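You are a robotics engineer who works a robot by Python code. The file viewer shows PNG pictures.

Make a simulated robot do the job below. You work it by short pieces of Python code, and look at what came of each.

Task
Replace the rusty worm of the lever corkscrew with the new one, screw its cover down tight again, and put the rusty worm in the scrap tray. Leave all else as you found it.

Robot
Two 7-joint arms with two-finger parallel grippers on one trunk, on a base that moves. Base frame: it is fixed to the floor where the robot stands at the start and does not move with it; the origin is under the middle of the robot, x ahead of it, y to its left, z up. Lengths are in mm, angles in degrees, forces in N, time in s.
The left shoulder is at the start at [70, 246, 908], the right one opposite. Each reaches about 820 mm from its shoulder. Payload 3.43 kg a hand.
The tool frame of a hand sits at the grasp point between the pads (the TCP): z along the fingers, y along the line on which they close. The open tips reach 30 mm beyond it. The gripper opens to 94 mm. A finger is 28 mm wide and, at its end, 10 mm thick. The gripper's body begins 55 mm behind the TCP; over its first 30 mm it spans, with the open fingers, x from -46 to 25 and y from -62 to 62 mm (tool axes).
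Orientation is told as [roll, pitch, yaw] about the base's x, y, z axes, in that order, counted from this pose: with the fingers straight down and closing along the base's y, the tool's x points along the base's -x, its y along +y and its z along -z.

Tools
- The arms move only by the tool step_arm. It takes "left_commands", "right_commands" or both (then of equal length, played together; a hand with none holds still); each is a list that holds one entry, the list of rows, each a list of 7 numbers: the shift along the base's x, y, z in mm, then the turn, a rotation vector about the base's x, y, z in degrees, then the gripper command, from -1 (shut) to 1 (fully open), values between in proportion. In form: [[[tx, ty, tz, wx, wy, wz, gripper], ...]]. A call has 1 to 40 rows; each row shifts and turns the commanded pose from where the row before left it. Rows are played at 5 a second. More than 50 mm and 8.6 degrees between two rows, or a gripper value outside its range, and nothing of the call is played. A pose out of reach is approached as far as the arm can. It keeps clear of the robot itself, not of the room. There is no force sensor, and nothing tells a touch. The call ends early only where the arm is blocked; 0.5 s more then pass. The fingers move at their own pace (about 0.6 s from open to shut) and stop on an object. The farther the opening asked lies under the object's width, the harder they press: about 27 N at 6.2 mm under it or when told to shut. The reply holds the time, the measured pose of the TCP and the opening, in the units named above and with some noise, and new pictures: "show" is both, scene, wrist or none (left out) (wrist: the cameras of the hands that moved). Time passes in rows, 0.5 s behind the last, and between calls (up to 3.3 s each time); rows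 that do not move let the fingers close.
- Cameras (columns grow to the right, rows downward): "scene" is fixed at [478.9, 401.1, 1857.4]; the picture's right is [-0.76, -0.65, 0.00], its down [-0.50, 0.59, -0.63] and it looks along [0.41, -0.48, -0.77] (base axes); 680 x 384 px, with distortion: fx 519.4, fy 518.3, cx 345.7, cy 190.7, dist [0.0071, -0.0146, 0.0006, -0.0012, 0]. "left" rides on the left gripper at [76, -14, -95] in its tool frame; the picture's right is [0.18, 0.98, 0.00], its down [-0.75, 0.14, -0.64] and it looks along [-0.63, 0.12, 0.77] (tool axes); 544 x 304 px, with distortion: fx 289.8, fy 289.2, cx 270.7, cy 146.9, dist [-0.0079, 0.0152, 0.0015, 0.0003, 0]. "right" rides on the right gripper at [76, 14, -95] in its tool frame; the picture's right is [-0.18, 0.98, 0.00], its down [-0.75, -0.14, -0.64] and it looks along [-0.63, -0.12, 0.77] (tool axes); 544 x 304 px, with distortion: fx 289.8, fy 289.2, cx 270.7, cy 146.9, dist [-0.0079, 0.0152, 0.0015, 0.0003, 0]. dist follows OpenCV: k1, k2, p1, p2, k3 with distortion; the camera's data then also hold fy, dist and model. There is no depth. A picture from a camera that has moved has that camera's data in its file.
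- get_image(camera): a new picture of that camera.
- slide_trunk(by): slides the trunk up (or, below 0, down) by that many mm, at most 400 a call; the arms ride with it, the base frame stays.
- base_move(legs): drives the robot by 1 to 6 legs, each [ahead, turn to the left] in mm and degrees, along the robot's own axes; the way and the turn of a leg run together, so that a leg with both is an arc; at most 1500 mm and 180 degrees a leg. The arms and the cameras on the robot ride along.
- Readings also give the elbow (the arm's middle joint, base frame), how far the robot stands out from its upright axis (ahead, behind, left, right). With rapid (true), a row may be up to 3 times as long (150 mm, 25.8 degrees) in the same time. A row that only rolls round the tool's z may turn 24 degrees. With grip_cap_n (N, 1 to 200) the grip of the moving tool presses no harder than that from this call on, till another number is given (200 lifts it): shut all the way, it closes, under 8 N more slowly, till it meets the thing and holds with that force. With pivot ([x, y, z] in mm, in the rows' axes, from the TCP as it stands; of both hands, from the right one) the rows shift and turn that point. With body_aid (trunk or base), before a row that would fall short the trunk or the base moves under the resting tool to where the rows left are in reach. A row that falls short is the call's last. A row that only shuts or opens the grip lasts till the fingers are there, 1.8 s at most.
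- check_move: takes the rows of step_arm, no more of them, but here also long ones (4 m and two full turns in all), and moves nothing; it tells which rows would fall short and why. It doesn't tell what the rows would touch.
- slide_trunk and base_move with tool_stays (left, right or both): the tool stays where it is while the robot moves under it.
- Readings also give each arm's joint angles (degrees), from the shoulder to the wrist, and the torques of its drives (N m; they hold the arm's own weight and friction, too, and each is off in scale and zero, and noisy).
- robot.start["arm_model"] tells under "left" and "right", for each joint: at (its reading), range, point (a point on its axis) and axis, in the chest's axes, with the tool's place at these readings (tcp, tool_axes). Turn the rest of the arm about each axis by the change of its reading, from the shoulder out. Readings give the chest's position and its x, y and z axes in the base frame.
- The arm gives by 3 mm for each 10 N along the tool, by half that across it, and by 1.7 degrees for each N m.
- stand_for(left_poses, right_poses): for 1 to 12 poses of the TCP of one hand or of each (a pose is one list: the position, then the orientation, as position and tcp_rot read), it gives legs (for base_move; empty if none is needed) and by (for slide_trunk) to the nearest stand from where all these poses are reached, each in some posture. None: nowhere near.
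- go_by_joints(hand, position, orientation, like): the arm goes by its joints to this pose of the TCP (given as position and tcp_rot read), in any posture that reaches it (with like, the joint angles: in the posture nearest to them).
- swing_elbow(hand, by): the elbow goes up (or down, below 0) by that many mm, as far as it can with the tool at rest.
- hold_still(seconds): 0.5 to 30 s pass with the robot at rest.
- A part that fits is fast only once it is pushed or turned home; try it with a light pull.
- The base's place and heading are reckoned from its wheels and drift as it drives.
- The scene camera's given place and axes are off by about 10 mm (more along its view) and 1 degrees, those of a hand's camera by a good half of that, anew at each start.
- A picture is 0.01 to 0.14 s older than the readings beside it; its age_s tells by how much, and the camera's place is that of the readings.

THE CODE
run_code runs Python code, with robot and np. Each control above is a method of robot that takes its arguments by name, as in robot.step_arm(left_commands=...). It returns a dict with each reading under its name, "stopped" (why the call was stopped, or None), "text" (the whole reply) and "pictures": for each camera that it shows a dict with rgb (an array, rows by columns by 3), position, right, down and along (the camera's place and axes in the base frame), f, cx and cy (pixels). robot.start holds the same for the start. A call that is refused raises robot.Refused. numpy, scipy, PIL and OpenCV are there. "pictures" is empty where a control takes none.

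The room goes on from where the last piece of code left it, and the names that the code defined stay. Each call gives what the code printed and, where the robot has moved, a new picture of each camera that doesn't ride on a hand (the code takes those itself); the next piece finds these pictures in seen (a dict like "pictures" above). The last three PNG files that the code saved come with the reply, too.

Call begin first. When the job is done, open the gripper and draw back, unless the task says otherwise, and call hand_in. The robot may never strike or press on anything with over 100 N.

Request:
begin()

```text
The code runs in /workdir/runs/start0.
time_s: 0.0
left_position: [461.8, 117.6, 1147.8]
left_tcp_rot: [0.0, 0.1, -0.1]
left_opening: 94.2
left_joint angles: [161.3, -2.9, 23.4, 46.9, 59.1, -152.9, 85.2]
left_joint torques: [10.89, 4.09, 0.5, -9.52, 0.02, 0.02, -0.03]
left_elbow: [188.0, 220.4, 1174.1]
right_position: [488.6, -325.1, 1128.0]
right_tcp_rot: [0.0, 0.0, 0.0]
right_opening: 93.9
right_joint angles: [161.3, 5.8, -5.4, 49.8, 53.1, -144.2, 48.6]
right_joint torques: [11.6, -3.26, 0.48, -5.18, 0.0, 0.11, 0.06]
right_elbow: [191.2, -281.3, 1170.9]
trunk travel left (down, up): [-488.0, 352.0]
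robot x, y, heading: [-0.6, 1.5, -0.0]
stands out: [549.0, 272.0, 309.0, 387.0]
chest position: [-0.1, -0.8, 906.7]
chest axes: [[1.0, 0.0, -0.0001], [0.0, 1.0, 0.0001], [0.0001, -0.0001, 1.0]]
at 0 s; pictures: scene
```

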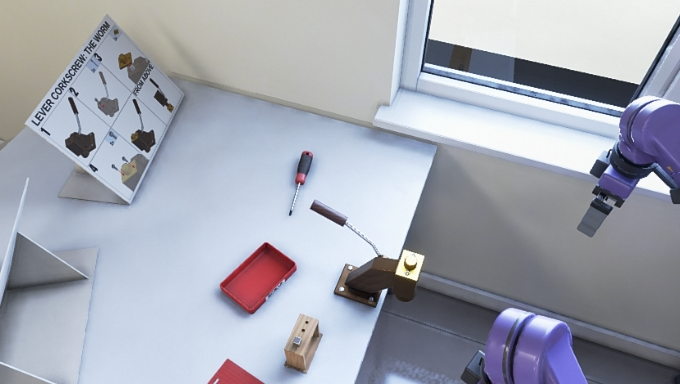

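```python
import numpy as np, cv2, json
from PIL import Image
print({k:(v if k!='pictures' else None) for k,v in robot.start.items()})
def save(p,name,s=2,crop=None):
    a=p['rgb'] if isinstance(p,dict) else p
    if crop: a=a[crop[1]:crop[3],crop[0]:crop[2]]
    Image.fromarray(a).resize((int(a.shape[1]*s),int(a.shape[0]*s)),Image.LANCZOS).save(name)
for c in ['scene','left','right']:
    r=robot.get_image(camera=c)
    p=r['pictures'][c]
    print(c,{k:v for k,v in p.items() if k!='rgb'})
    save(p,c+'.png',2)
```

```text
{'stopped': None, 'text': 'time_s: 0.0\nleft_position: [461.8, 117.6, 1147.8]\nleft_tcp_rot: [0.0, 0.1, -0.1]\nleft_opening: 94.2\nleft_joint angles: [161.3, -2.9, 23.4, 46.9, 59.1, -152.9, 85.2]\nleft_joint torques: [10.89, 4.09, 0.5, -9.52, 0.02, 0.02, -0.03]\nleft_elbow: [188.0, 220.4, 1174.1]\nright_position: [488.6, -325.1, 1128.0]\nright_tcp_rot: [0.0, 0.0, 0.0]\nright_opening: 93.9\nright_joint angles: [161.3, 5.8, -5.4, 49.8, 53.1, -144.2, 48.6]\nright_joint torques: [11.6, -3.26, 0.48, -5.18, 0.0, 0.11, 0.06]\nright_elbow: [191.2, -281.3, 1170.9]\ntrunk travel left (down, up): [-488.0, 352.0]\nrobot x, y, heading: [-0.6, 1.5, -0.0]\nstands out: [549.0, 272.0, 309.0, 387.0]\nchest position: [-0.1, -0.8, 906.7]\nchest axes: [[1.0, 0.0, -0.0001], [0.0, 1.0, 0.0001], [0.0001, -0.0001, 1.0]]', 'time_s': 0.0, 'left_position': [461.8, 117.6, 1147.8], 'left_tcp_rot': [0.0, 0.1, -0.1], 'left_opening': 94.2, 'left_joint angles': [161.3, -2.9, 23.4, 46.9, 59.1, -152.9, 85.2], 'left_joint torques': [10.89, 4.09, 0.5, -9.52, 0.02, 0.02, -0.03], 'left_elbow': [188.0, 220.4, 1174.1], 'right_position': [488.6, -325.1, 1128.0], 'right_tcp_rot': [0.0, 0.0, 0.0], 'right_opening': 93.9, 'right_joint angles': [161.3, 5.8, -5.4, 49.8, 53.1, -144.2, 48.6], 'right_joint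 torques': [11.6, -3.26, 0.48, -5.18, 0.0, 0.11, 0.06], 'right_elbow': [191.2, -281.3, 1170.9], 'trunk travel left (down, up)': [-488.0, 352.0], 'robot x, y, heading': [-0.6, 1.5, -0.0], 'stands out': [549.0, 272.0, 309.0, 387.0], 'chest position': [-0.1, -0.8, 906.7], 'chest axes': [[1.0, 0.0, -0.0001], [0.0, 1.0, 0.0001], [0.0001, -0.0001, 1.0]], 'pictures': None, 'arm_model': {'left': {'at': [161.34, -2.92, 23.38, 46.9, 59.05, -152.92, 85.21], 'range': [[-66.0, 170.0], [-23.0, 147.0], [-147.0, 147.0], [2.0, 144.0], [-164.0, 164.0], [-164.0, 164.0], [-172.0, 172.0]], 'point': [[69.9, 177.1, 0.1], [69.9, 246.3, 0.1], [97.6, 241.9, 82.3], [188.0, 219.9, 264.8], [268.2, 192.1, 336.4], [461.2, 118.4, 431.5], [461.3, 118.4, 376.5]], 'axis': [[0.0, -1.0, 0.0001], [-0.9475, 0.0, 0.3198], [-0.3194, 0.0508, -0.9462], [0.3909, 0.9167, -0.0827], [-0.8485, 0.3241, -0.4182], [-0.8633, -0.0726, 0.4994], [-0.0009, 0.0, 1.0]], 'slides': [False, False, False, False, False, False, False], 'tcp': [461.4, 118.4, 241.5], 'tool_axes': [[-1.0, -0.0003, -0.0009], [-0.0003, 1.0, 0.0], [0.0009, 0.0, -1.0]]}, 'right': {'at': [161.27, 5.84, -5.44, 49.75, 53.09, -144.16, 48.63], 'range': [[-66.0, 170.0], [-23.0, 147.0], [-147.0, 147.0], [2.0, 144.0], [-164.0, 164.0], [-164.0, 164.0], [-172.0, 172.0]], 'point': [[69.9, -177.0, 0.1], [69.9, -246.2, 0.1], [97.6, -255.0, 81.9], [190.2, -278.4, 263.1], [278.3, -293.7, 329.1], [488.4, -325.0, 410.4], [488.4, -325.0, 355.4]], 'axis': [[0.0, -1.0, 0.0001], [0.9471, 0.0, -0.3211], [0.3194, -0.1016, 0.9422], [0.1222, 0.9903, 0.0654], [0.9236, -0.1376, 0.3578], [0.65, -0.5723, -0.5], [0.0001, -0.0001, -1.0]], 'slides': [False, False, False, False, False, False, False], 'tcp': [488.4, -325.0, 220.4], 'tool_axes': [[-1.0, -0.0001, -0.0001], [-0.0001, 1.0, -0.0001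], [0.0001, -0.0001, -1.0]]}}}
scene {'position': array([ 478.9,  401.1, 1857.4]), 'right': array([-0.7592, -0.6509,  0.    ]), 'down': array([-0.5039,  0.5876, -0.6331]), 'along': array([ 0.4121, -0.4806, -0.7741]), 'f': 519.4, 'cx': 345.7, 'cy': 190.7, 'fy': 518.3, 'dist': array([ 0.0071, -0.0146,  0.0006, -0.0012,  0.    ]), 'model': 'radial', 'age_s': 0.025}
left {'position': array([ 386.2,  104.6, 1242.8]), 'right': array([-0.1852,  0.9828, -0.    ]), 'down': array([0.7527, 0.1418, 0.643 ]), 'along': array([ 0.6319,  0.119 , -0.7659]), 'f': 289.8, 'cx': 270.7, 'cy': 146.9, 'fy': 289.2, 'dist': array([-0.0079,  0.0152,  0.0015,  0.0003,  0.    ]), 'model': 'radial', 'age_s': 0.027}
right {'position': array([ 411.5, -311. , 1222.8]), 'right': array([0.1827, 0.9831, 0.0017]), 'down': array([ 0.7548, -0.1414,  0.6405]), 'along': array([ 0.63  , -0.1158, -0.768 ]), 'f': 289.8, 'cx': 270.7, 'cy': 146.9, 'fy': 289.2, 'dist': array([-0.0079,  0.0152,  0.0015,  0.0003,  0.    ]), 'model': 'radial', 'age_s': 0.031}
at 0 s; pictures: scene.png, left.png, right.png
```

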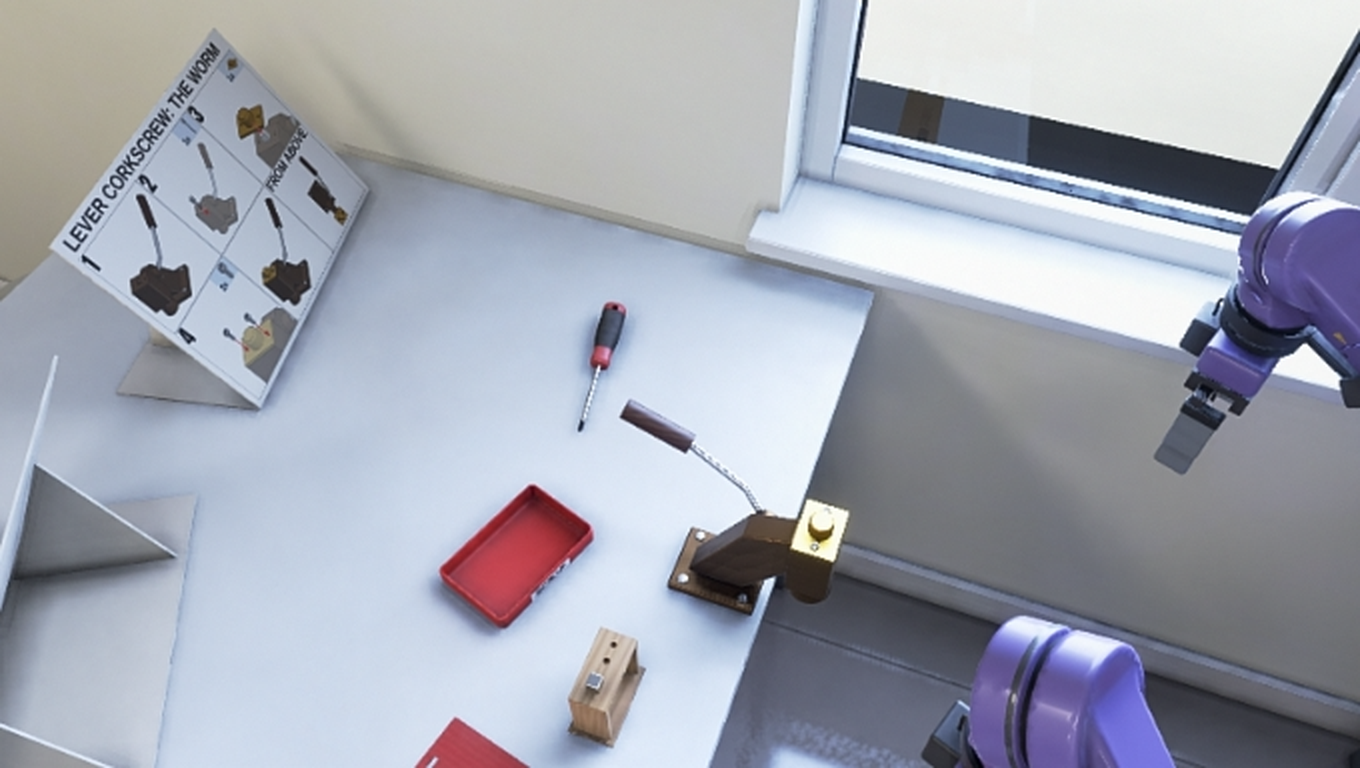

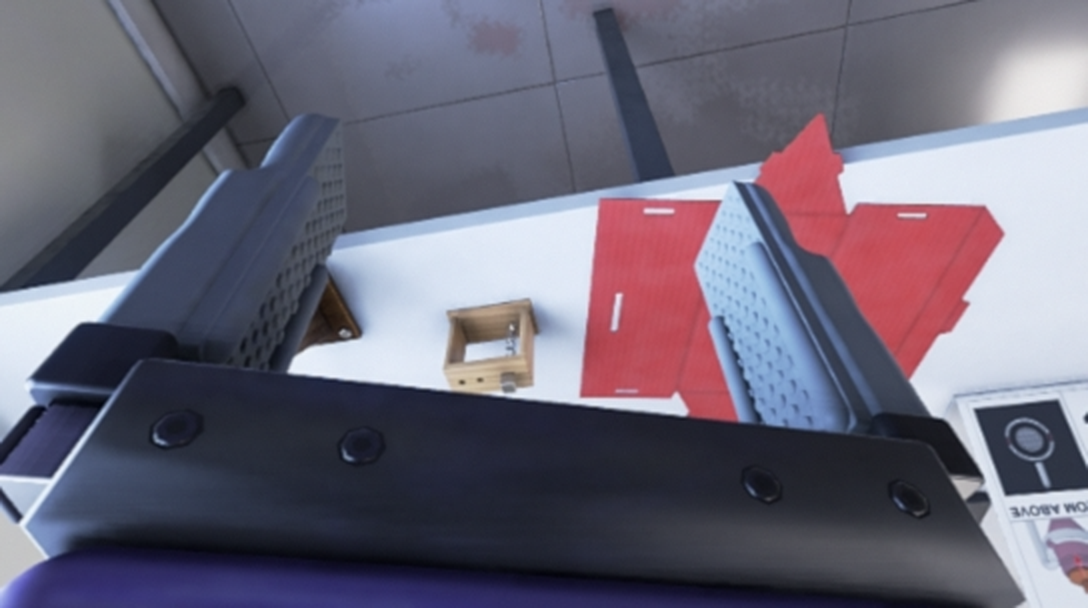

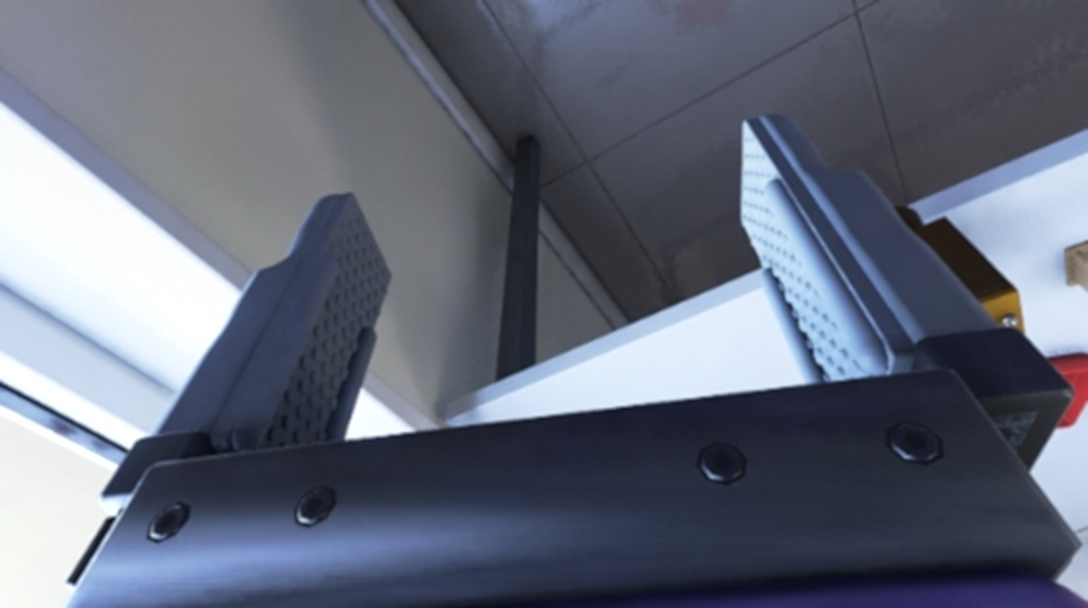

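```python
def avg(cam,n=6):
    ps=[robot.get_image(camera=cam)['pictures'][cam] for i in range(n)]
    p=dict(ps[-1]); p['rgb']=np.mean([q['rgb'].astype(float) for q in ps],0).round().astype(np.uint8)
    for k in ['position','right','down','along']: p[k]=np.mean([q[k] for q in ps],0)
    return p
S0=avg('scene')
save(S0,'a.png',5,(10,0,210,220))
save(S0,'b.png',6,(270,140,440,384))
```

```text
at 0 s; pictures: a.png, b.png
```

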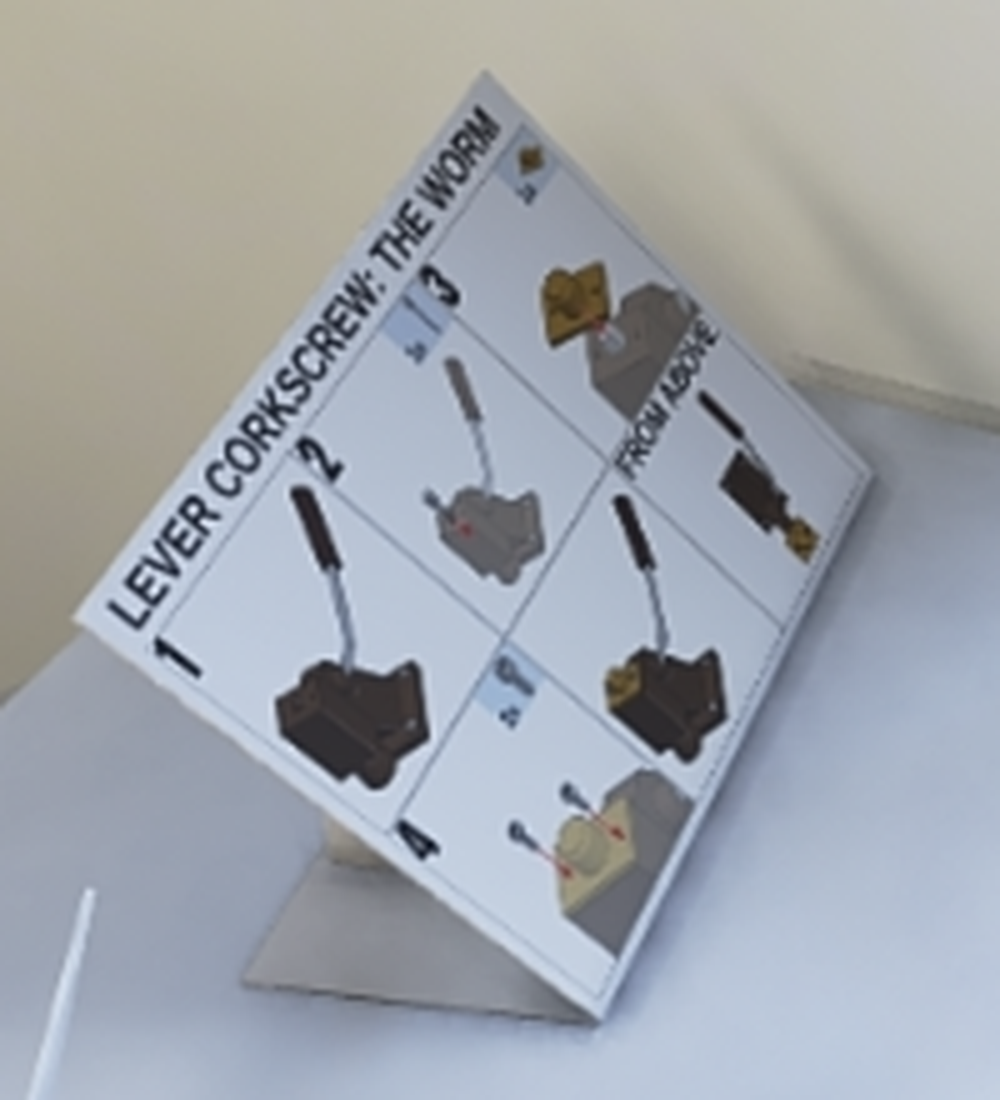

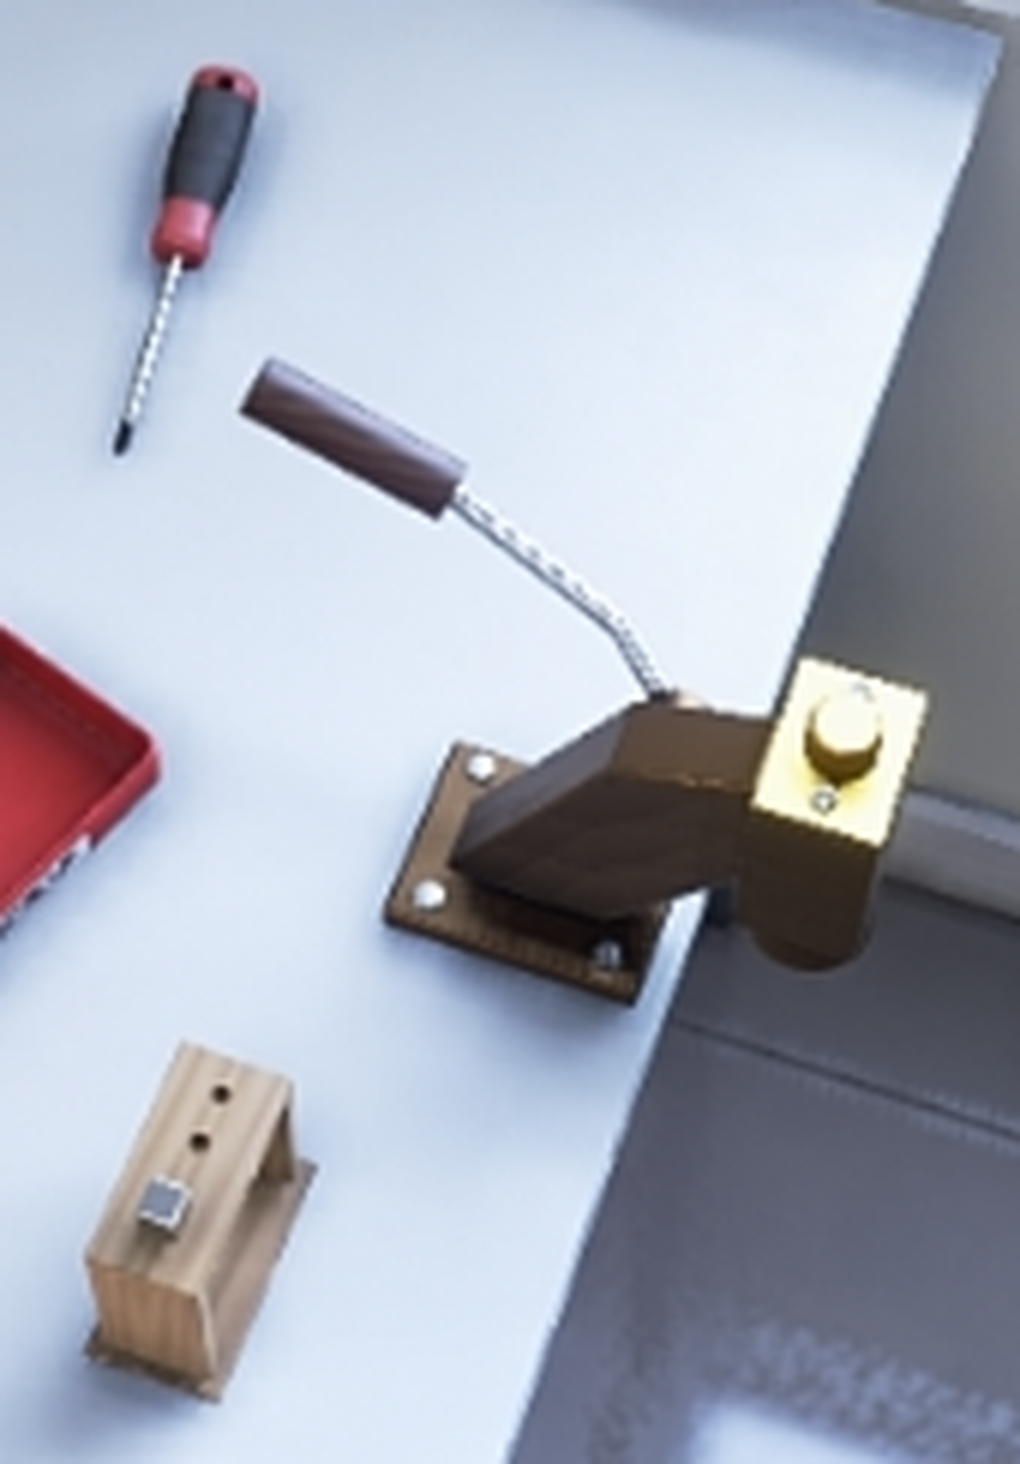

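```python
from scipy.spatial.transform import Rotation as Rot
def K(p): return np.array([[p['f'],0,p['cx']],[0,p['fy'],p['cy']],[0,0,1.]])
def Rc(p): return np.array([p['right'],p['down'],p['along']]).T
def ray(p,u,v):
    n=cv2.undistortPoints(np.array([[[u,v]]],float),K(p),np.array(p['dist'],float))[0,0]
    d=Rc(p)@np.array([n[0],n[1],1.]); return np.array(p['position'],float),d/np.linalg.norm(d)
def proj(p,X):
    X=np.atleast_2d(np.array(X,float)); c=(X-p['position'])@Rc(p)
    return cv2.projectPoints(c,np.zeros(3),np.zeros(3),K(p),np.array(p['dist'],float))[0][:,0]
def onz(p,u,v,z):
    o,d=ray(p,u,v); return o+d*(z-o[2])/d[2]
def tri(obs):
    A=np.zeros((3,3));b=np.zeros(3);rs=[ray(*o) for o in obs]
    for o,d in rs:
        M=np.eye(3)-np.outer(d,d);A+=M;b+=M@o
    X=np.linalg.solve(A,b)
    return X,[float(np.linalg.norm(np.cross(X-o,d))) for o,d in rs]
np.set_printoptions(precision=2,suppress=True,linewidth=160)
L0=avg('left');R0=avg('right')
save(L0,'a.png',8,(140,120,290,220))
print(tri([(S0,306.8,322.3),(L0,231,190.5)]))
print(tri([(S0,303.3,330.3),(L0,240.5,190)]))
print(tri([(S0,297.3,340),(L0,254,192)]))
print(tri([(S0,341.3,289),(L0,172,167)]))
print(tri([(S0,371,299),(L0,172,167)]))
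print(tri([(S0,407,273.6),(R0,504.5,161)]))
print(tri([(S0,437,146),(R0,222,207)]))
```

```text
(array([843.28, 102.5 , 850.36]), [6.381648988630936, 6.3816489886309995])
(array([835.28, 120.97, 853.25]), [6.704201034173246, 6.704201034173227])
(array([826.12, 146.94, 862.84]), [7.45569003496715, 7.455690034967245])
(array([865.86, -31.51, 782.36]), [4.450047957015715, 4.450047957015745])
(array([766.69,  -8.35, 881.22]), [9.522283019895118, 9.522283019895148])
(array([718.84, -69.14, 956.22]), [10.137903677547504, 10.13790367754762])
(array([ 946.92, -538.37,  788.65]), [15.80151019243145, 15.801510192431357])
at 0 s; pictures: a.png
```

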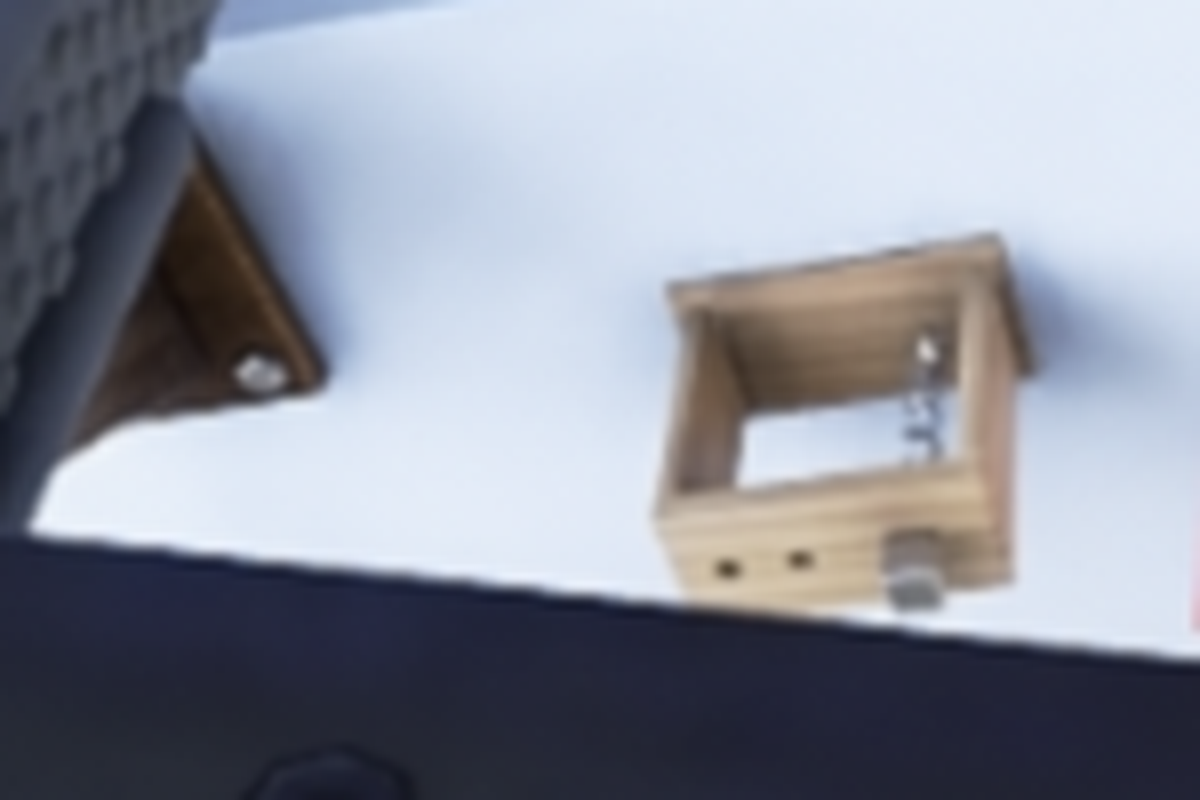

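```python
z=770
for n,(u,v,zz) in dict(tip=(290,215,z+3),hend=(308,152,z+14),hfront=(300,184,z+10),edge1=(437,146,z),edge2=(386,290,z),edge3=(355,383,z),
  tray1=(266,242,z+25),tray2=(297,266,z+25),tray3=(251,313,z+25),tray4=(220,286,z+25),card1=(130,204,z),card2=(185,95,z),wall=(170,73,z),
  s1=(407.3,273.6,955),s2=(413.5,255,955),knob=(411,260,975),c1=(404,250,955),c2=(424.5,255,955),c3=(417,280.5,955),c4=(395.3,274,955)).items():
    print(n,onz(S0,u,v,zz))
for u,v in [(0,146),(175,118),(300,97),(543,58)]: print(onz(L0,u,v,z))
for u,v in [(222,207),(380,140),(543,70)]: print(onz(R0,u,v,z))
```

```text
tip [1112.81 -116.04  773.  ]
hend [1224.41 -303.7   784.  ]
hfront [1161.69 -205.11  780.  ]
edge1 [ 965.66 -574.93  770.  ]
edge2 [ 790.64 -107.29  770.  ]
edge3 [707.11 105.04 770.  ]
tray1 [1086.67   -8.66  795.  ]
tray2 [981.95  -9.04 795.  ]
tray3 [975.47 143.7  795.  ]
tray4 [1079.13  143.96  795.  ]
card1 [1461.11  131.51  770.  ]
card2 [1702.41 -240.74  770.  ]
wall [1828.99 -278.73  770.  ]
s1 [727.83 -77.1  955.  ]
s2 [ 743.99 -120.37  955.  ]
knob [735.04 -96.14 975.  ]
c1 [ 765.89 -117.47  955.  ]
c2 [ 726.97 -134.96  955.  ]
c3 [704.14 -76.98 955.  ]
c4 [745.37 -60.87 955.  ]
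[ 878.82 -385.13  770.  ]
[737.91 -20.78 770.  ]
[646.68 209.16 770.  ]
[498.09 591.98 770.  ]
[ 950.41 -532.24  770.  ]
[ 805.28 -161.42  770.  ]
[701.57  95.03 770.  ]
at 0 s; pictures: none, as the robot has not moved
```

```python
RZ0=np.diag([-1.,1,-1])
def rpy2R(r): return Rot.from_euler('xyz',r,degrees=True).as_matrix()@RZ0
def R2rpy(R): return Rot.from_matrix(R@RZ0).as_euler('xyz',degrees=True)
def rv(v): return Rot.from_rotvec(np.radians(np.array(v,float))).as_matrix()
def torv(R): return np.degrees(Rot.from_matrix(R).as_rotvec())
def unit(v): v=np.array(v,float); return v/np.linalg.norm(v)
rs=[robot.get_image(camera='left') for i in range(8)]
print(rs[0].keys())
for r in rs: print(r.get('time_s'),r.get('left_position'),r.get('left_tcp_rot'),r.get('left_opening'),r['pictures']['left']['position'],r.get('left_joint torques'))
print(np.std([r['pictures']['left']['rgb'].astype(float) for r in rs],0).mean())
```

```text
dict_keys(['stopped', 'text', 'taken', 'pictures'])
None None None None [ 386.2  104.6 1242.8] None
None None None None [ 386.2  104.6 1242.8] None
None None None None [ 386.2  104.6 1242.8] None
None None None None [ 386.2  104.6 1242.8] None
None None None None [ 386.2  104.6 1242.8] None
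None None None None [ 386.2  104.6 1242.8] None
None None None None [ 386.2  104.6 1242.8] None
None None None None [ 386.2  104.6 1242.8] None
4.200965699472623
at 0 s; pictures: none, as the robot has not moved
```

```python
ST={'r':robot.start}
def brief(r):
    print('t',r['time_s'],'stopped',r['stopped'],'base',r['robot x, y, heading'],'chest z',r['chest position'][2])
    for h in ['left','right']:
        print(' ',h,r[h+'_position'],r[h+'_tcp_rot'],'op',r[h+'_opening'],'q',r[h+'_joint angles'],'elb',r[h+'_elbow'])
def keep(r,pr=True):
    ST['r']=r
    if pr: brief(r)
    return r
keep(robot.slide_trunk(by=150))
r=keep(robot.base_move(legs=[[280,0]]))
print(r['text'])
def rot180(a): return a[::-1,::-1]
L1=avg('left');R1=avg('right')
save(L1,'a.png',2);save(R1,'b.png',2)
```

```text
t 2.5 stopped None base [-0.6, 1.5, -0.0] chest z 1056.9
  left [463.4, 118.6, 1299.1] [0.0, 0.1, -0.1] op 94.2 q [161.2, -2.8, 23.5, 46.9, 58.9, -152.9, 85.3] elb [188.1, 218.8, 1320.7]
  right [489.3, -325.1, 1277.2] [0.0, 0.1, 0.0] op 93.9 q [161.2, 5.7, -5.7, 49.7, 53.4, -144.3, 48.6] elb [190.7, -275.0, 1320.6]
t 4.8 stopped None base [278.4, 2.2, -0.1] chest z 1057.9
  left [741.3, 117.8, 1297.9] [-0.1, 0.2, -0.2] op 94.2 q [161.2, -2.8, 23.5, 46.8, 59.0, -153.0, 85.3] elb [464.8, 220.9, 1321.7]
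  right [766.4, -326.7, 1278.5] [0.1, 0.1, -0.3] op 93.9 q [161.2, 5.7, -5.7, 49.6, 53.5, -144.4, 48.7] elb [469.7, -281.5, 1319.1]
time_s: 4.8
left_position: [741.3, 117.8, 1297.9]
left_tcp_rot: [-0.1, 0.2, -0.2]
left_opening: 94.2
left_joint angles: [161.2, -2.8, 23.5, 46.8, 59.0, -153.0, 85.3]
left_joint torques: [10.75, 3.86, 0.57, -9.87, 0.11, -0.06, 0.02]
left_elbow: [464.8, 220.9, 1321.7]
right_position: [766.4, -326.7, 1278.5]
right_tcp_rot: [0.1, 0.1, -0.3]
right_opening: 93.9
right_joint angles: [161.2, 5.7, -5.7, 49.6, 53.5, -144.4, 48.7]
right_joint torques: [11.46, -3.56, 0.55, -5.61, 0.07, 0.01, 0.09]
right_elbow: [469.7, -281.5, 1319.1]
trunk travel left (down, up): [-638.0, 202.0]
robot x, y, heading: [278.4, 2.2, -0.1]
stands out: [551.0, 272.0, 309.0, 387.0]
chest position: [278.9, 0.5, 1057.9]
chest axes: [[1.0, -0.0032, -0.0014], [0.0032, 1.0, 0.0001], [0.0014, -0.0001, 1.0]]
at 5 s; pictures: scene, a.png, b.png
```

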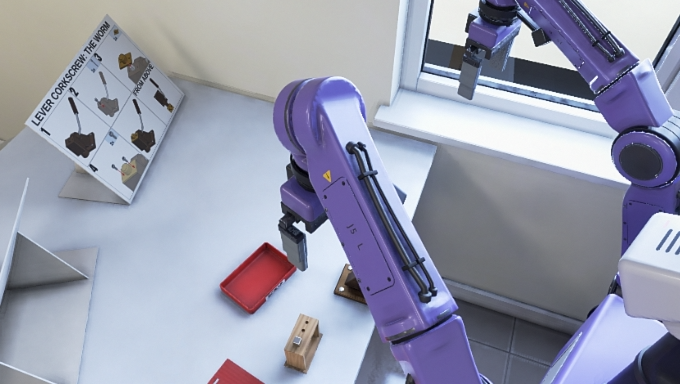

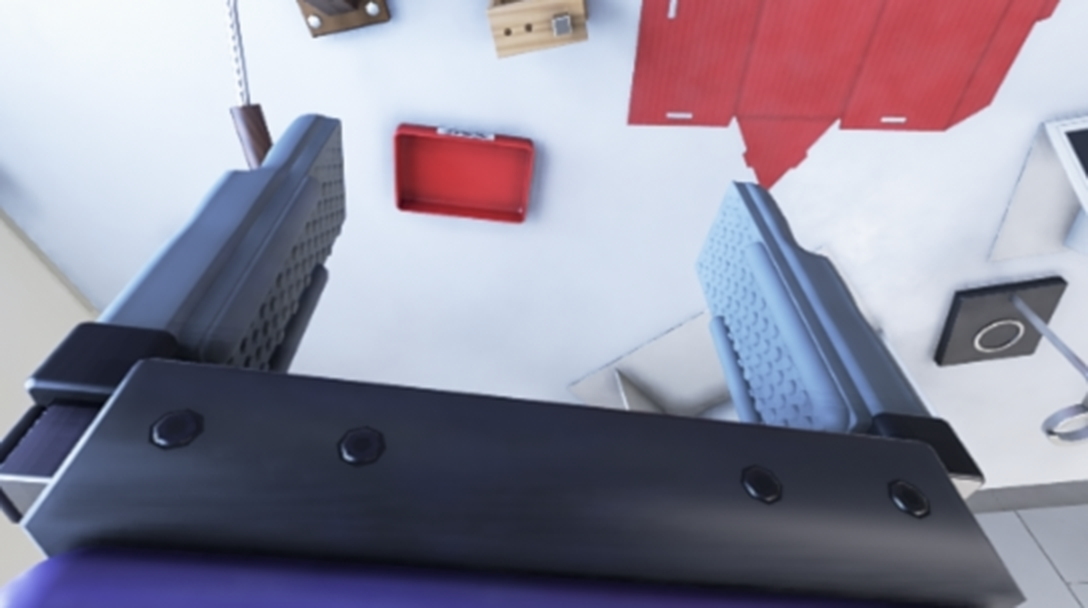

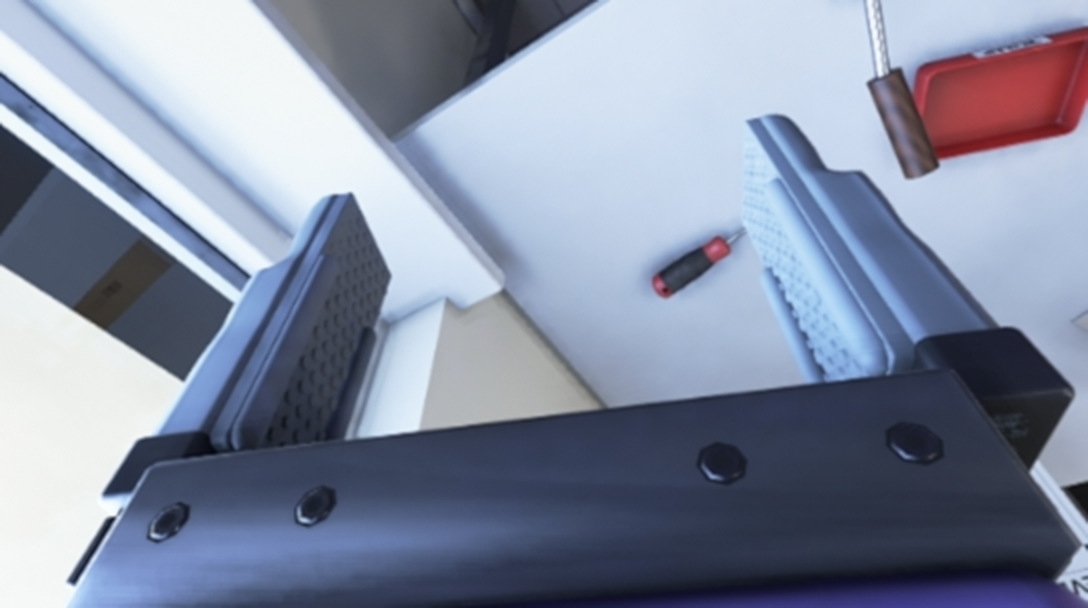

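```python
print('lever end',tri([(S0,312.5,204.3),(R1,460.5,86)]))
print('lever grip front',tri([(S0,345.5,222),(R1,442,38),(L1,122,53)]))
print('hend',tri([(S0,308,152),(R1,328,144)]))
print('hfront',tri([(S0,300,184),(R1,363,122)]))
print('holes',tri([(L0,231,191),(L1,254,16.3)]),tri([(L0,240,190),(L1,264.3,14)]))
print('bolt',tri([(L0,172.5,166.5),(L1,186,4.5)]))
AM=robot.start['arm_model']
def fk(h,q,r=None):
    r=r or ST['r']; m=AM[h]; R=np.eye(3); t=np.zeros(3); pts=[]
    for i in range(7):
        a=np.array(m['axis'][i]);p=np.array(m['point'][i]); pts.append(R@p+t)
        Ri=rv(unit(a)*(q[i]-m['at'][i])); t=R@(p-Ri@p)+t; R=R@Ri
    C=np.array(r['chest axes']).T; c=np.array(r['chest position'])
    return C@(R@np.array(m['tcp'])+t)+c, C@R@np.array(m['tool_axes']).T, np.array([C@p+c for p in pts])
for h in ['left','right']:
    a,b,c=fk(h,ST['r'][h+'_joint angles']);print(a,R2rpy(b));print(c)
GR={'left':1.,'right':1.}
def pose(h,r=None):
    r=r or ST['r']; return np.array(r[h+'_position'],float),rpy2R(r[h+'_tcp_rot'])
def mpose(n=4):
    rs=[robot.hold_still(seconds=0.5) for i in range(n)]; ST['r']=rs[-1]; out={}
    for h in ['left','right']:
        out[h]=(np.mean([r[h+'_position'] for r in rs],0),Rot.from_matrix([rpy2R(r[h+'_tcp_rot']) for r in rs]).mean().as_matrix())
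        out[h+'_sd']=np.std([r[h+'_position'] for r in rs],0)
        out[h+'_tq']=np.mean([r[h+'_joint torques'] for r in rs],0)
        out[h+'_tqsd']=np.std([r[h+'_joint torques'] for r in rs],0)
        out[h+'_q']=np.mean([r[h+'_joint angles'] for r in rs],0)
        out[h+'_op']=np.mean([r[h+'_opening'] for r in rs])
    return out
m=mpose(8);print(m)
```

```text
lever end (array([963.26, -66.06, 977.9 ]), [11.586091195211793, 11.586091195211823])
lever grip front (array([889.86, -93.89, 949.95]), [14.285614798544351, 8.235348965997863, 6.125115664888665])
hend (array([1169.26, -260.62,  835.44]), [16.22097260408624, 16.22097260408691])
hfront (array([1119.8 , -174.54,  825.32]), [11.233057622293645, 11.233057622293108])
holes (array([813.05, 104.83, 873.56]), [3.0757479879320826, 3.075747987932046]) (array([805.96, 121.36, 874.46]), [3.033502256618175, 3.0335022566181404])
bolt (array([833.6 , -22.12, 809.78]), [3.8874138538384404, 3.8874138538384577])
[ 741.55  117.92 1298.61] [-0.07  0.07 -0.16]
[[ 349.37  177.38 1057.92]
 [ 349.59  246.58 1057.93]
 [ 377.59  242.26 1140.03]
 [ 468.62  220.32 1322.23]
 [ 548.86  192.4  1393.73]
 [ 741.77  118.17 1488.61]
 [ 741.75  118.09 1433.61]]
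[ 766.5  -326.04 1277.97] [-0.01  0.1  -0.19]
[[ 348.23 -176.72 1057.88]
 [ 348.01 -245.92 1057.88]
 [ 375.91 -254.61 1139.62]
 [ 468.91 -277.97 1320.62]
 [ 556.94 -293.61 1386.64]
 [ 766.86 -326.02 1467.97]
 [ 766.75 -326.03 1412.97]]
{'left': (array([ 740.97,  117.3 , 1298.96]), array([[-1.,  0., -0.],
       [ 0.,  1., -0.],
       [ 0., -0., -1.]])), 'left_sd': array([0.16, 0.  , 0.07]), 'left_tq': array([10.88,  3.94,  0.64, -9.58,  0.01,  0.01, -0.01]), 'left_tqsd': array([0.07, 0.11, 0.09, 0.07, 0.03, 0.02, 0.02]), 'left_q': array([ 161.2 ,   -2.9 ,   23.6 ,   46.8 ,   59.  , -153.  ,   85.39]), 'left_op': np.float64(94.2), 'right': (array([ 765.27, -325.5 , 1279.15]), array([[-1.  ,  0.01,  0.  ],
       [ 0.01,  1.  ,  0.  ],
       [ 0.  ,  0.  , -1.  ]])), 'right_sd': array([0.16, 0.  , 0.1 ]), 'right_tq': array([11.5 , -3.17,  0.47, -5.26, -0.01,  0.09,  0.05]), 'right_tqsd': array([0.05, 0.12, 0.06, 0.12, 0.02, 0.03, 0.02]), 'right_q': array([ 161.2,    5.7,   -5.7,   49.6,   53.5, -144.4,   48.7]), 'right_op': np.float64(93.9)}
at 9 s; pictures: scene
```

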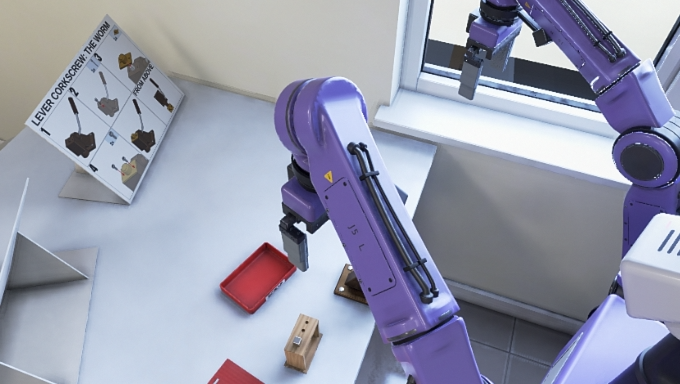

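```python
CMD={}
def sync(h=None):
    r=ST['r']
    for hh in ([h] if h else ['left','right']):
        p,R=pose(hh); a,b,_=fk(hh,r[hh+'_joint angles'])
        CMD[hh]=((p+a)/2,Rot.from_matrix([R,b]).mean().as_matrix())
sync()
def mkrows(p0,R0,p1,R1,g,v=30,w=6,n=None):
    d=np.array(p1,float)-p0; rvv=torv(R1@R0.T)
    n=n or max(1,int(np.ceil(max(np.linalg.norm(d)/v,np.linalg.norm(rvv)/w)-1e-9)))
    return [list(map(float,list(d/n)+list(rvv/n)+[g])) for i in range(n)]
def apply(pR,rows):
    p,R=pR[0].copy(),pR[1].copy()
    for r in rows: p=p+np.array(r[:3]); R=rv(r[3:6])@R
    return p,R
def play(h,rows,pr=True,**kw):
    for i in range(0,len(rows),40):
        ch=rows[i:i+40]
        r=robot.step_arm(**{h+'_commands':[ch]},show='none',**kw); ST['r']=r
        CMD[h]=apply(CMD[h],ch); GR[h]=ch[-1][6]
        p,R=pose(h); e=p-CMD[h][0]; er=torv(R@CMD[h][1].T)
        if r['stopped'] or np.linalg.norm(e)>6 or np.linalg.norm(er)>3:
            print('!! STOP/ERR',r['stopped'],e,er); print(r['text']); sync(h); raise RuntimeError('move fell short')
    if pr: print(h,'cmd',CMD[h][0],R2rpy(CMD[h][1]),'err',e,er,'op',r[h+'_opening'],'q',r[h+'_joint angles'],'elb',r[h+'_elbow'])
    return r
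def toR(o): 
    o=np.array(o,float); return o if o.shape==(3,3) else rpy2R(o)
def go(h,p=None,o=None,g=None,v=30,w=6,pr=True,**kw):
    p0,R0=CMD[h]; p=p0 if p is None else p; R=R0 if o is None else toR(o); g=GR[h] if g is None else g
    return play(h,mkrows(p0,R0,p,R,g,v,w),pr=pr,**kw)
def rel(h,d,**kw): return go(h,CMD[h][0]+np.array(d,float),**kw)
def chk(h,*wps):
    p0,R0=CMD[h];rows=[]
    for p,o in wps:
        R=toR(o); rows+=mkrows(p0,R0,p,R,GR[h],1e4,1e4); p0,R0=np.array(p,float),R
    r=robot.check_move(**{h+'_commands':[rows]}); print(r['text']); return r
chk('right',([640,-100,1150],[0,0,0]))
```

```text
every row is in reach
at 9 s; pictures: scene
```

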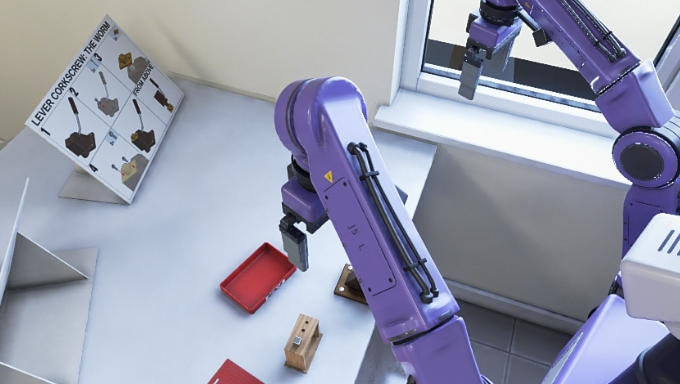

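```python
go('left',[700,280,1250],[0,0,0])
go('right',[640,-100,1150],[0,0,0])
def shot(h,name=None,s=2,n=5,crop=None):
    p=avg(h,n); 
    if h!='scene':
        p['tcp']=CMD[h][0].copy(); p['R']=CMD[h][1].copy(); p['h']=h; p['meas']=pose(h); p['fk']=fk(h,ST['r'][h+'_joint angles'])[:2]
    if name: save(p,name,s,crop)
    return p
R2=shot('right','a.png');L2=shot('left','b.png')
```

```text
left cmd [ 700.  280. 1250.] [0. 0. 0.] err [-1.1 -0.3  1. ] [-0.1 -0.1 -0.2] op 94.2 q [169.8, 34.4, 38.5, 79.2, 21.1, -143.8, 82.0] elb [416.1, 393.8, 1300.1]
right cmd [ 640. -100. 1150.] [ 0.  0. -0.] err [-1.3 -0.7 -1.3] [-0.1 -0.3 -0.2] op 93.9 q [156.7, 32.7, 64.1, 104.3, 3.4, -115.8, 99.0] elb [458.4, -378.5, 1289.8]
at 14 s; pictures: scene, a.png, b.png
```

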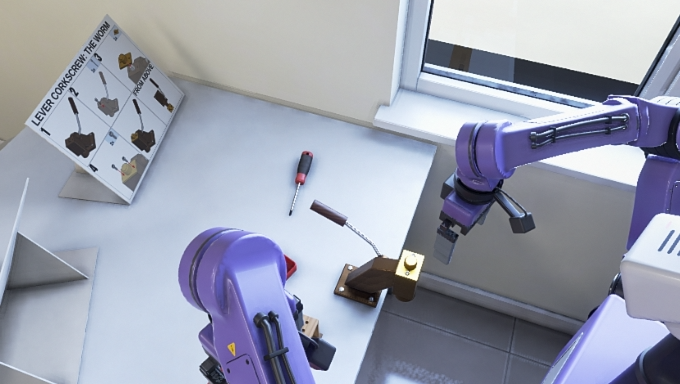

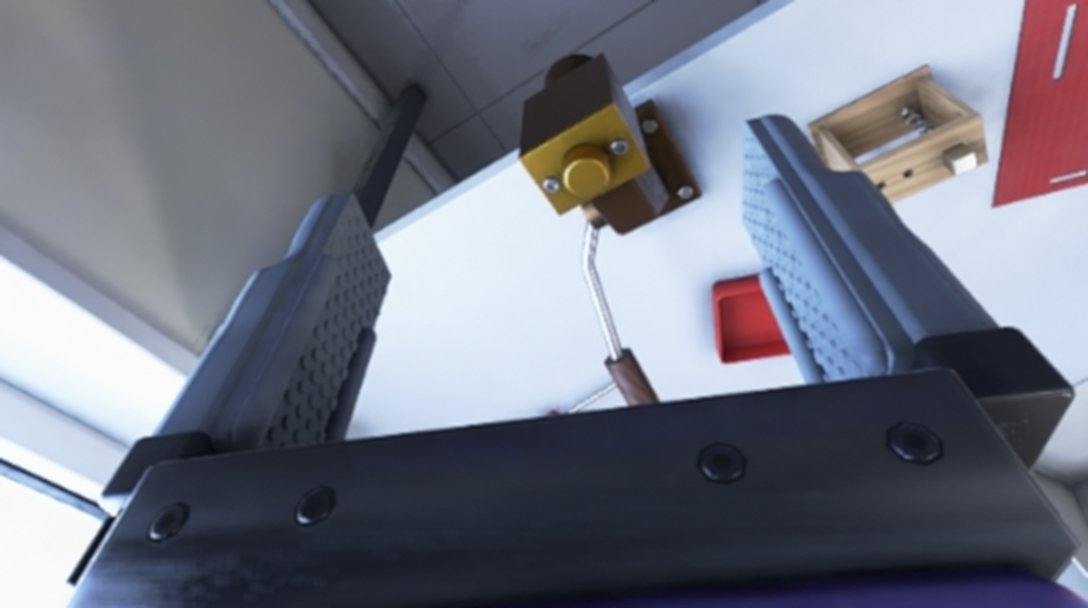

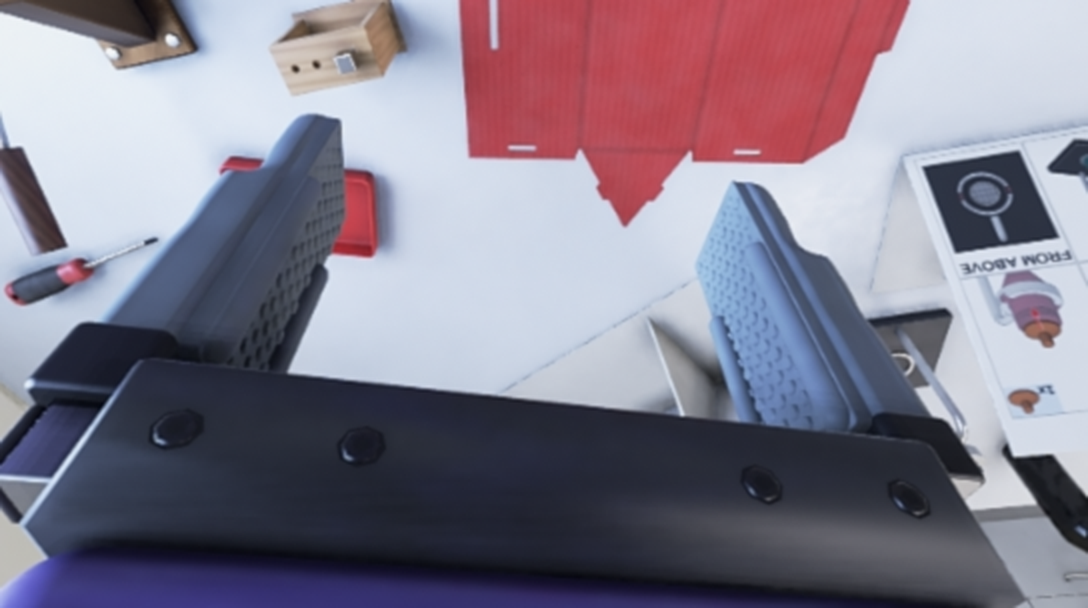

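```python
go('right',[700,-100,1150],[0,0,0])
R3=shot('right','a.png')
go('right',[640,-130,1110],[0,0,20])
R4=shot('right','b.png')
```

```text
right cmd [ 700. -100. 1150.] [ 0.  0. -0.] err [ 0.8 -1.6 -1.2] [ 0.   0.2 -0.1] op 93.9 q [150.1, 27.8, 62.9, 92.6, 0.6, -117.8, 93.9] elb [492.1, -359.5, 1285.1]
right cmd [ 640. -130. 1110.] [ 0.  0. 20.] err [ 0.  -0.9  0. ] [-0.32 -0.01  0.1 ] op 93.9 q [149.5, 41.9, 68.2, 112.8, -5.1, -115.6, 82.1] elb [475.5, -416.4, 1253.6]
at 16 s; pictures: scene, a.png, b.png
```

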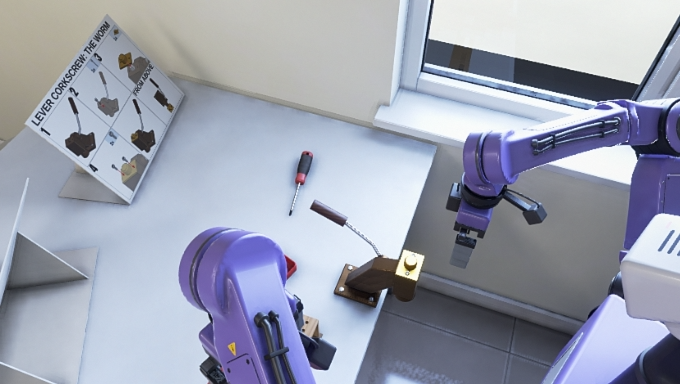

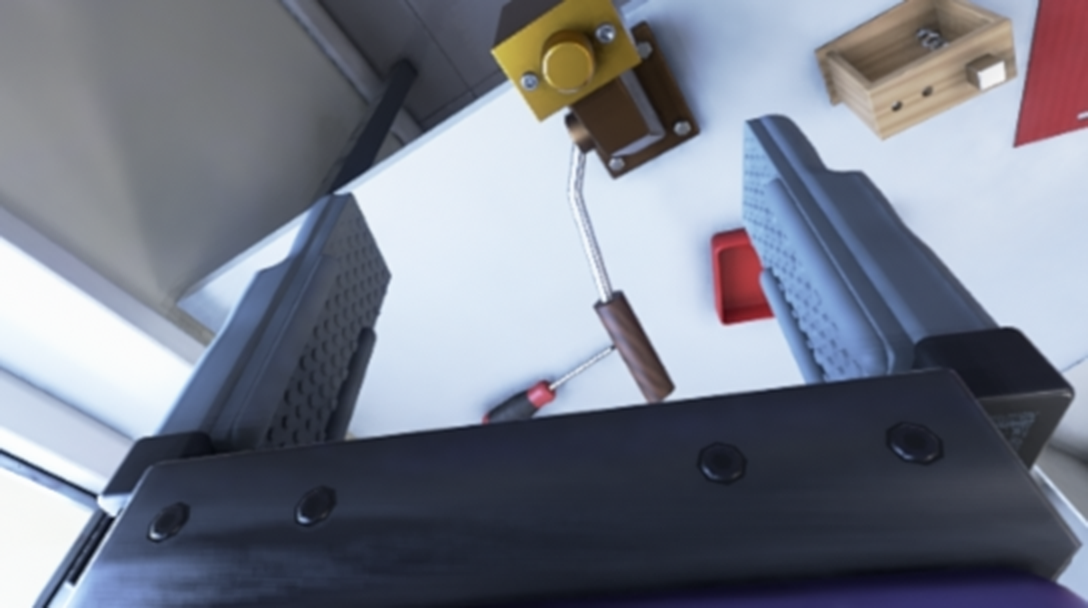

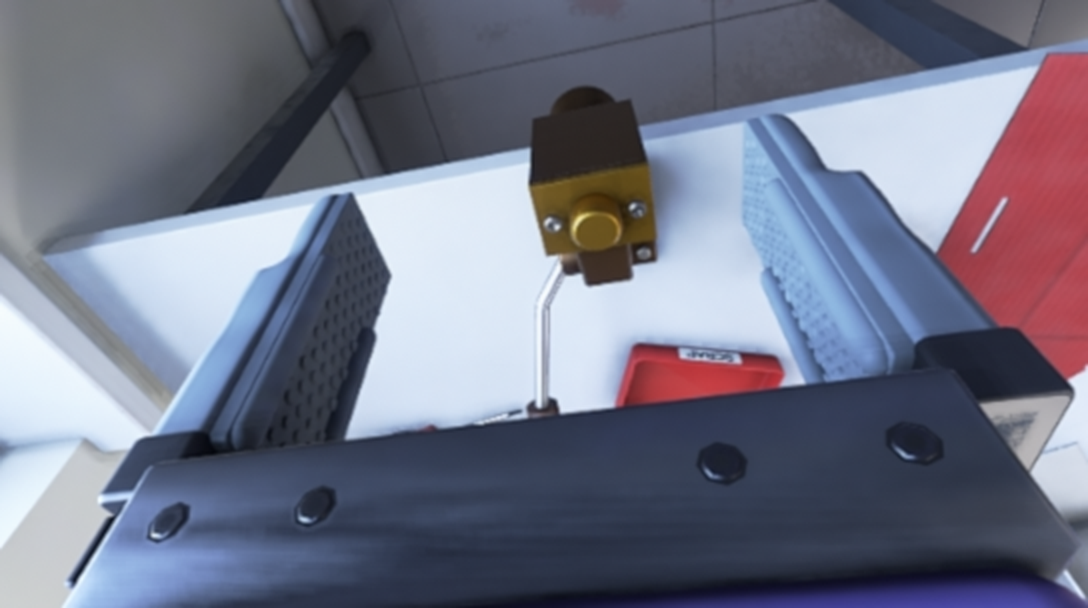

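```python
print('sR',tri([(R2,275.3,92.5),(R3,265,40.5),(R4,276,112)]))
print('sL',tri([(R2,309.5,73.3),(R3,302.5,16.7),(R4,318.3,104.8)]))
print('knob',tri([(R2,293,88),(R3,283.5,33),(R4,297.8,114)]))
print('bolt',tri([(R2,342.5,96),(R3,341.3,64),(R4,322,126.5)]))
print('hole1',tri([(R3,448,53),(L2,147.5,34.3),(L1,254,16.3)]))
print('hole2',tri([(R3,463.7,45.5),(R2,454,86.7),(L2,158,32.5),(L1,264.3,14)]))
print('worm',tri([(R3,496,37.5),(R2,482,81),(L2,172.5,32.5),(L1,281,11.5)]))
print('hfront',tri([(R3,275.5,193.5),(L2,43.5,132.7),(R1,363,122)]))
print('hend',tri([(L2,4,146),(R1,328,144)]))
```

```text
sR (array([ 724.86, -112.77,  951.61]), [1.4220745426447325, 0.783639922390245, 0.7549730252453214])
sL (array([708.91, -72.37, 951.76]), [1.3046184074952474, 0.8352899759568014, 0.48397740669124734])
knob (array([717.55, -92.37, 961.39]), [1.6624348713880663, 0.975507042393995, 0.7573083153224669])
bolt (array([834.24, -13.33, 805.55]), [1.3066109992700605, 0.5737550593183792, 0.8374962812208114])
hole1 (array([808.19, 104.51, 886.03]), [2.9177839275653445, 1.6863208963852951, 3.0170289617303925])
hole2 (array([800.36, 121.63, 888.01]), [2.115087745185282, 2.9621102267939214, 2.5774605918335403, 4.180143983556122])
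worm (array([789.56, 147.17, 902.25]), [1.4062827285914012, 3.1561365096592553, 3.8452967914023115, 4.167056162601555])
hfront (array([1111.65, -171.89,  815.23]), [2.4646777924313104, 1.2923961541056574, 1.5570927587100745])
hend (array([1152.15, -258.55,  832.51]), [1.098119529184563, 1.0981195291843806])
at 16 s; pictures: none, as the robot has not moved
```

```python
go('right',[690,-103,1030],[0,0,21])
R5=shot('right','a.png')
go('right',[735,-86,1015],[0,0,21])
R6=shot('right','b.png')
```

```text
right cmd [ 690. -103. 1030.] [ 0.  0. 21.] err [-0.4  0.1 -2.4] [-0.19 -0.07 -0.1 ] op 93.9 q [136.4, 36.2, 67.2, 110.7, -21.7, -102.8, 76.2] elb [527.9, -396.0, 1229.7]
right cmd [ 735.  -86. 1015.] [ 0.  0. 21.] err [-0.1  0.2 -1.4] [-0.19 -0.07 -0.1 ] op 93.9 q [130.3, 30.2, 67.5, 101.0, -24.9, -101.8, 72.7] elb [554.8, -367.9, 1218.4]
at 19 s; pictures: scene, a.png, b.png
```

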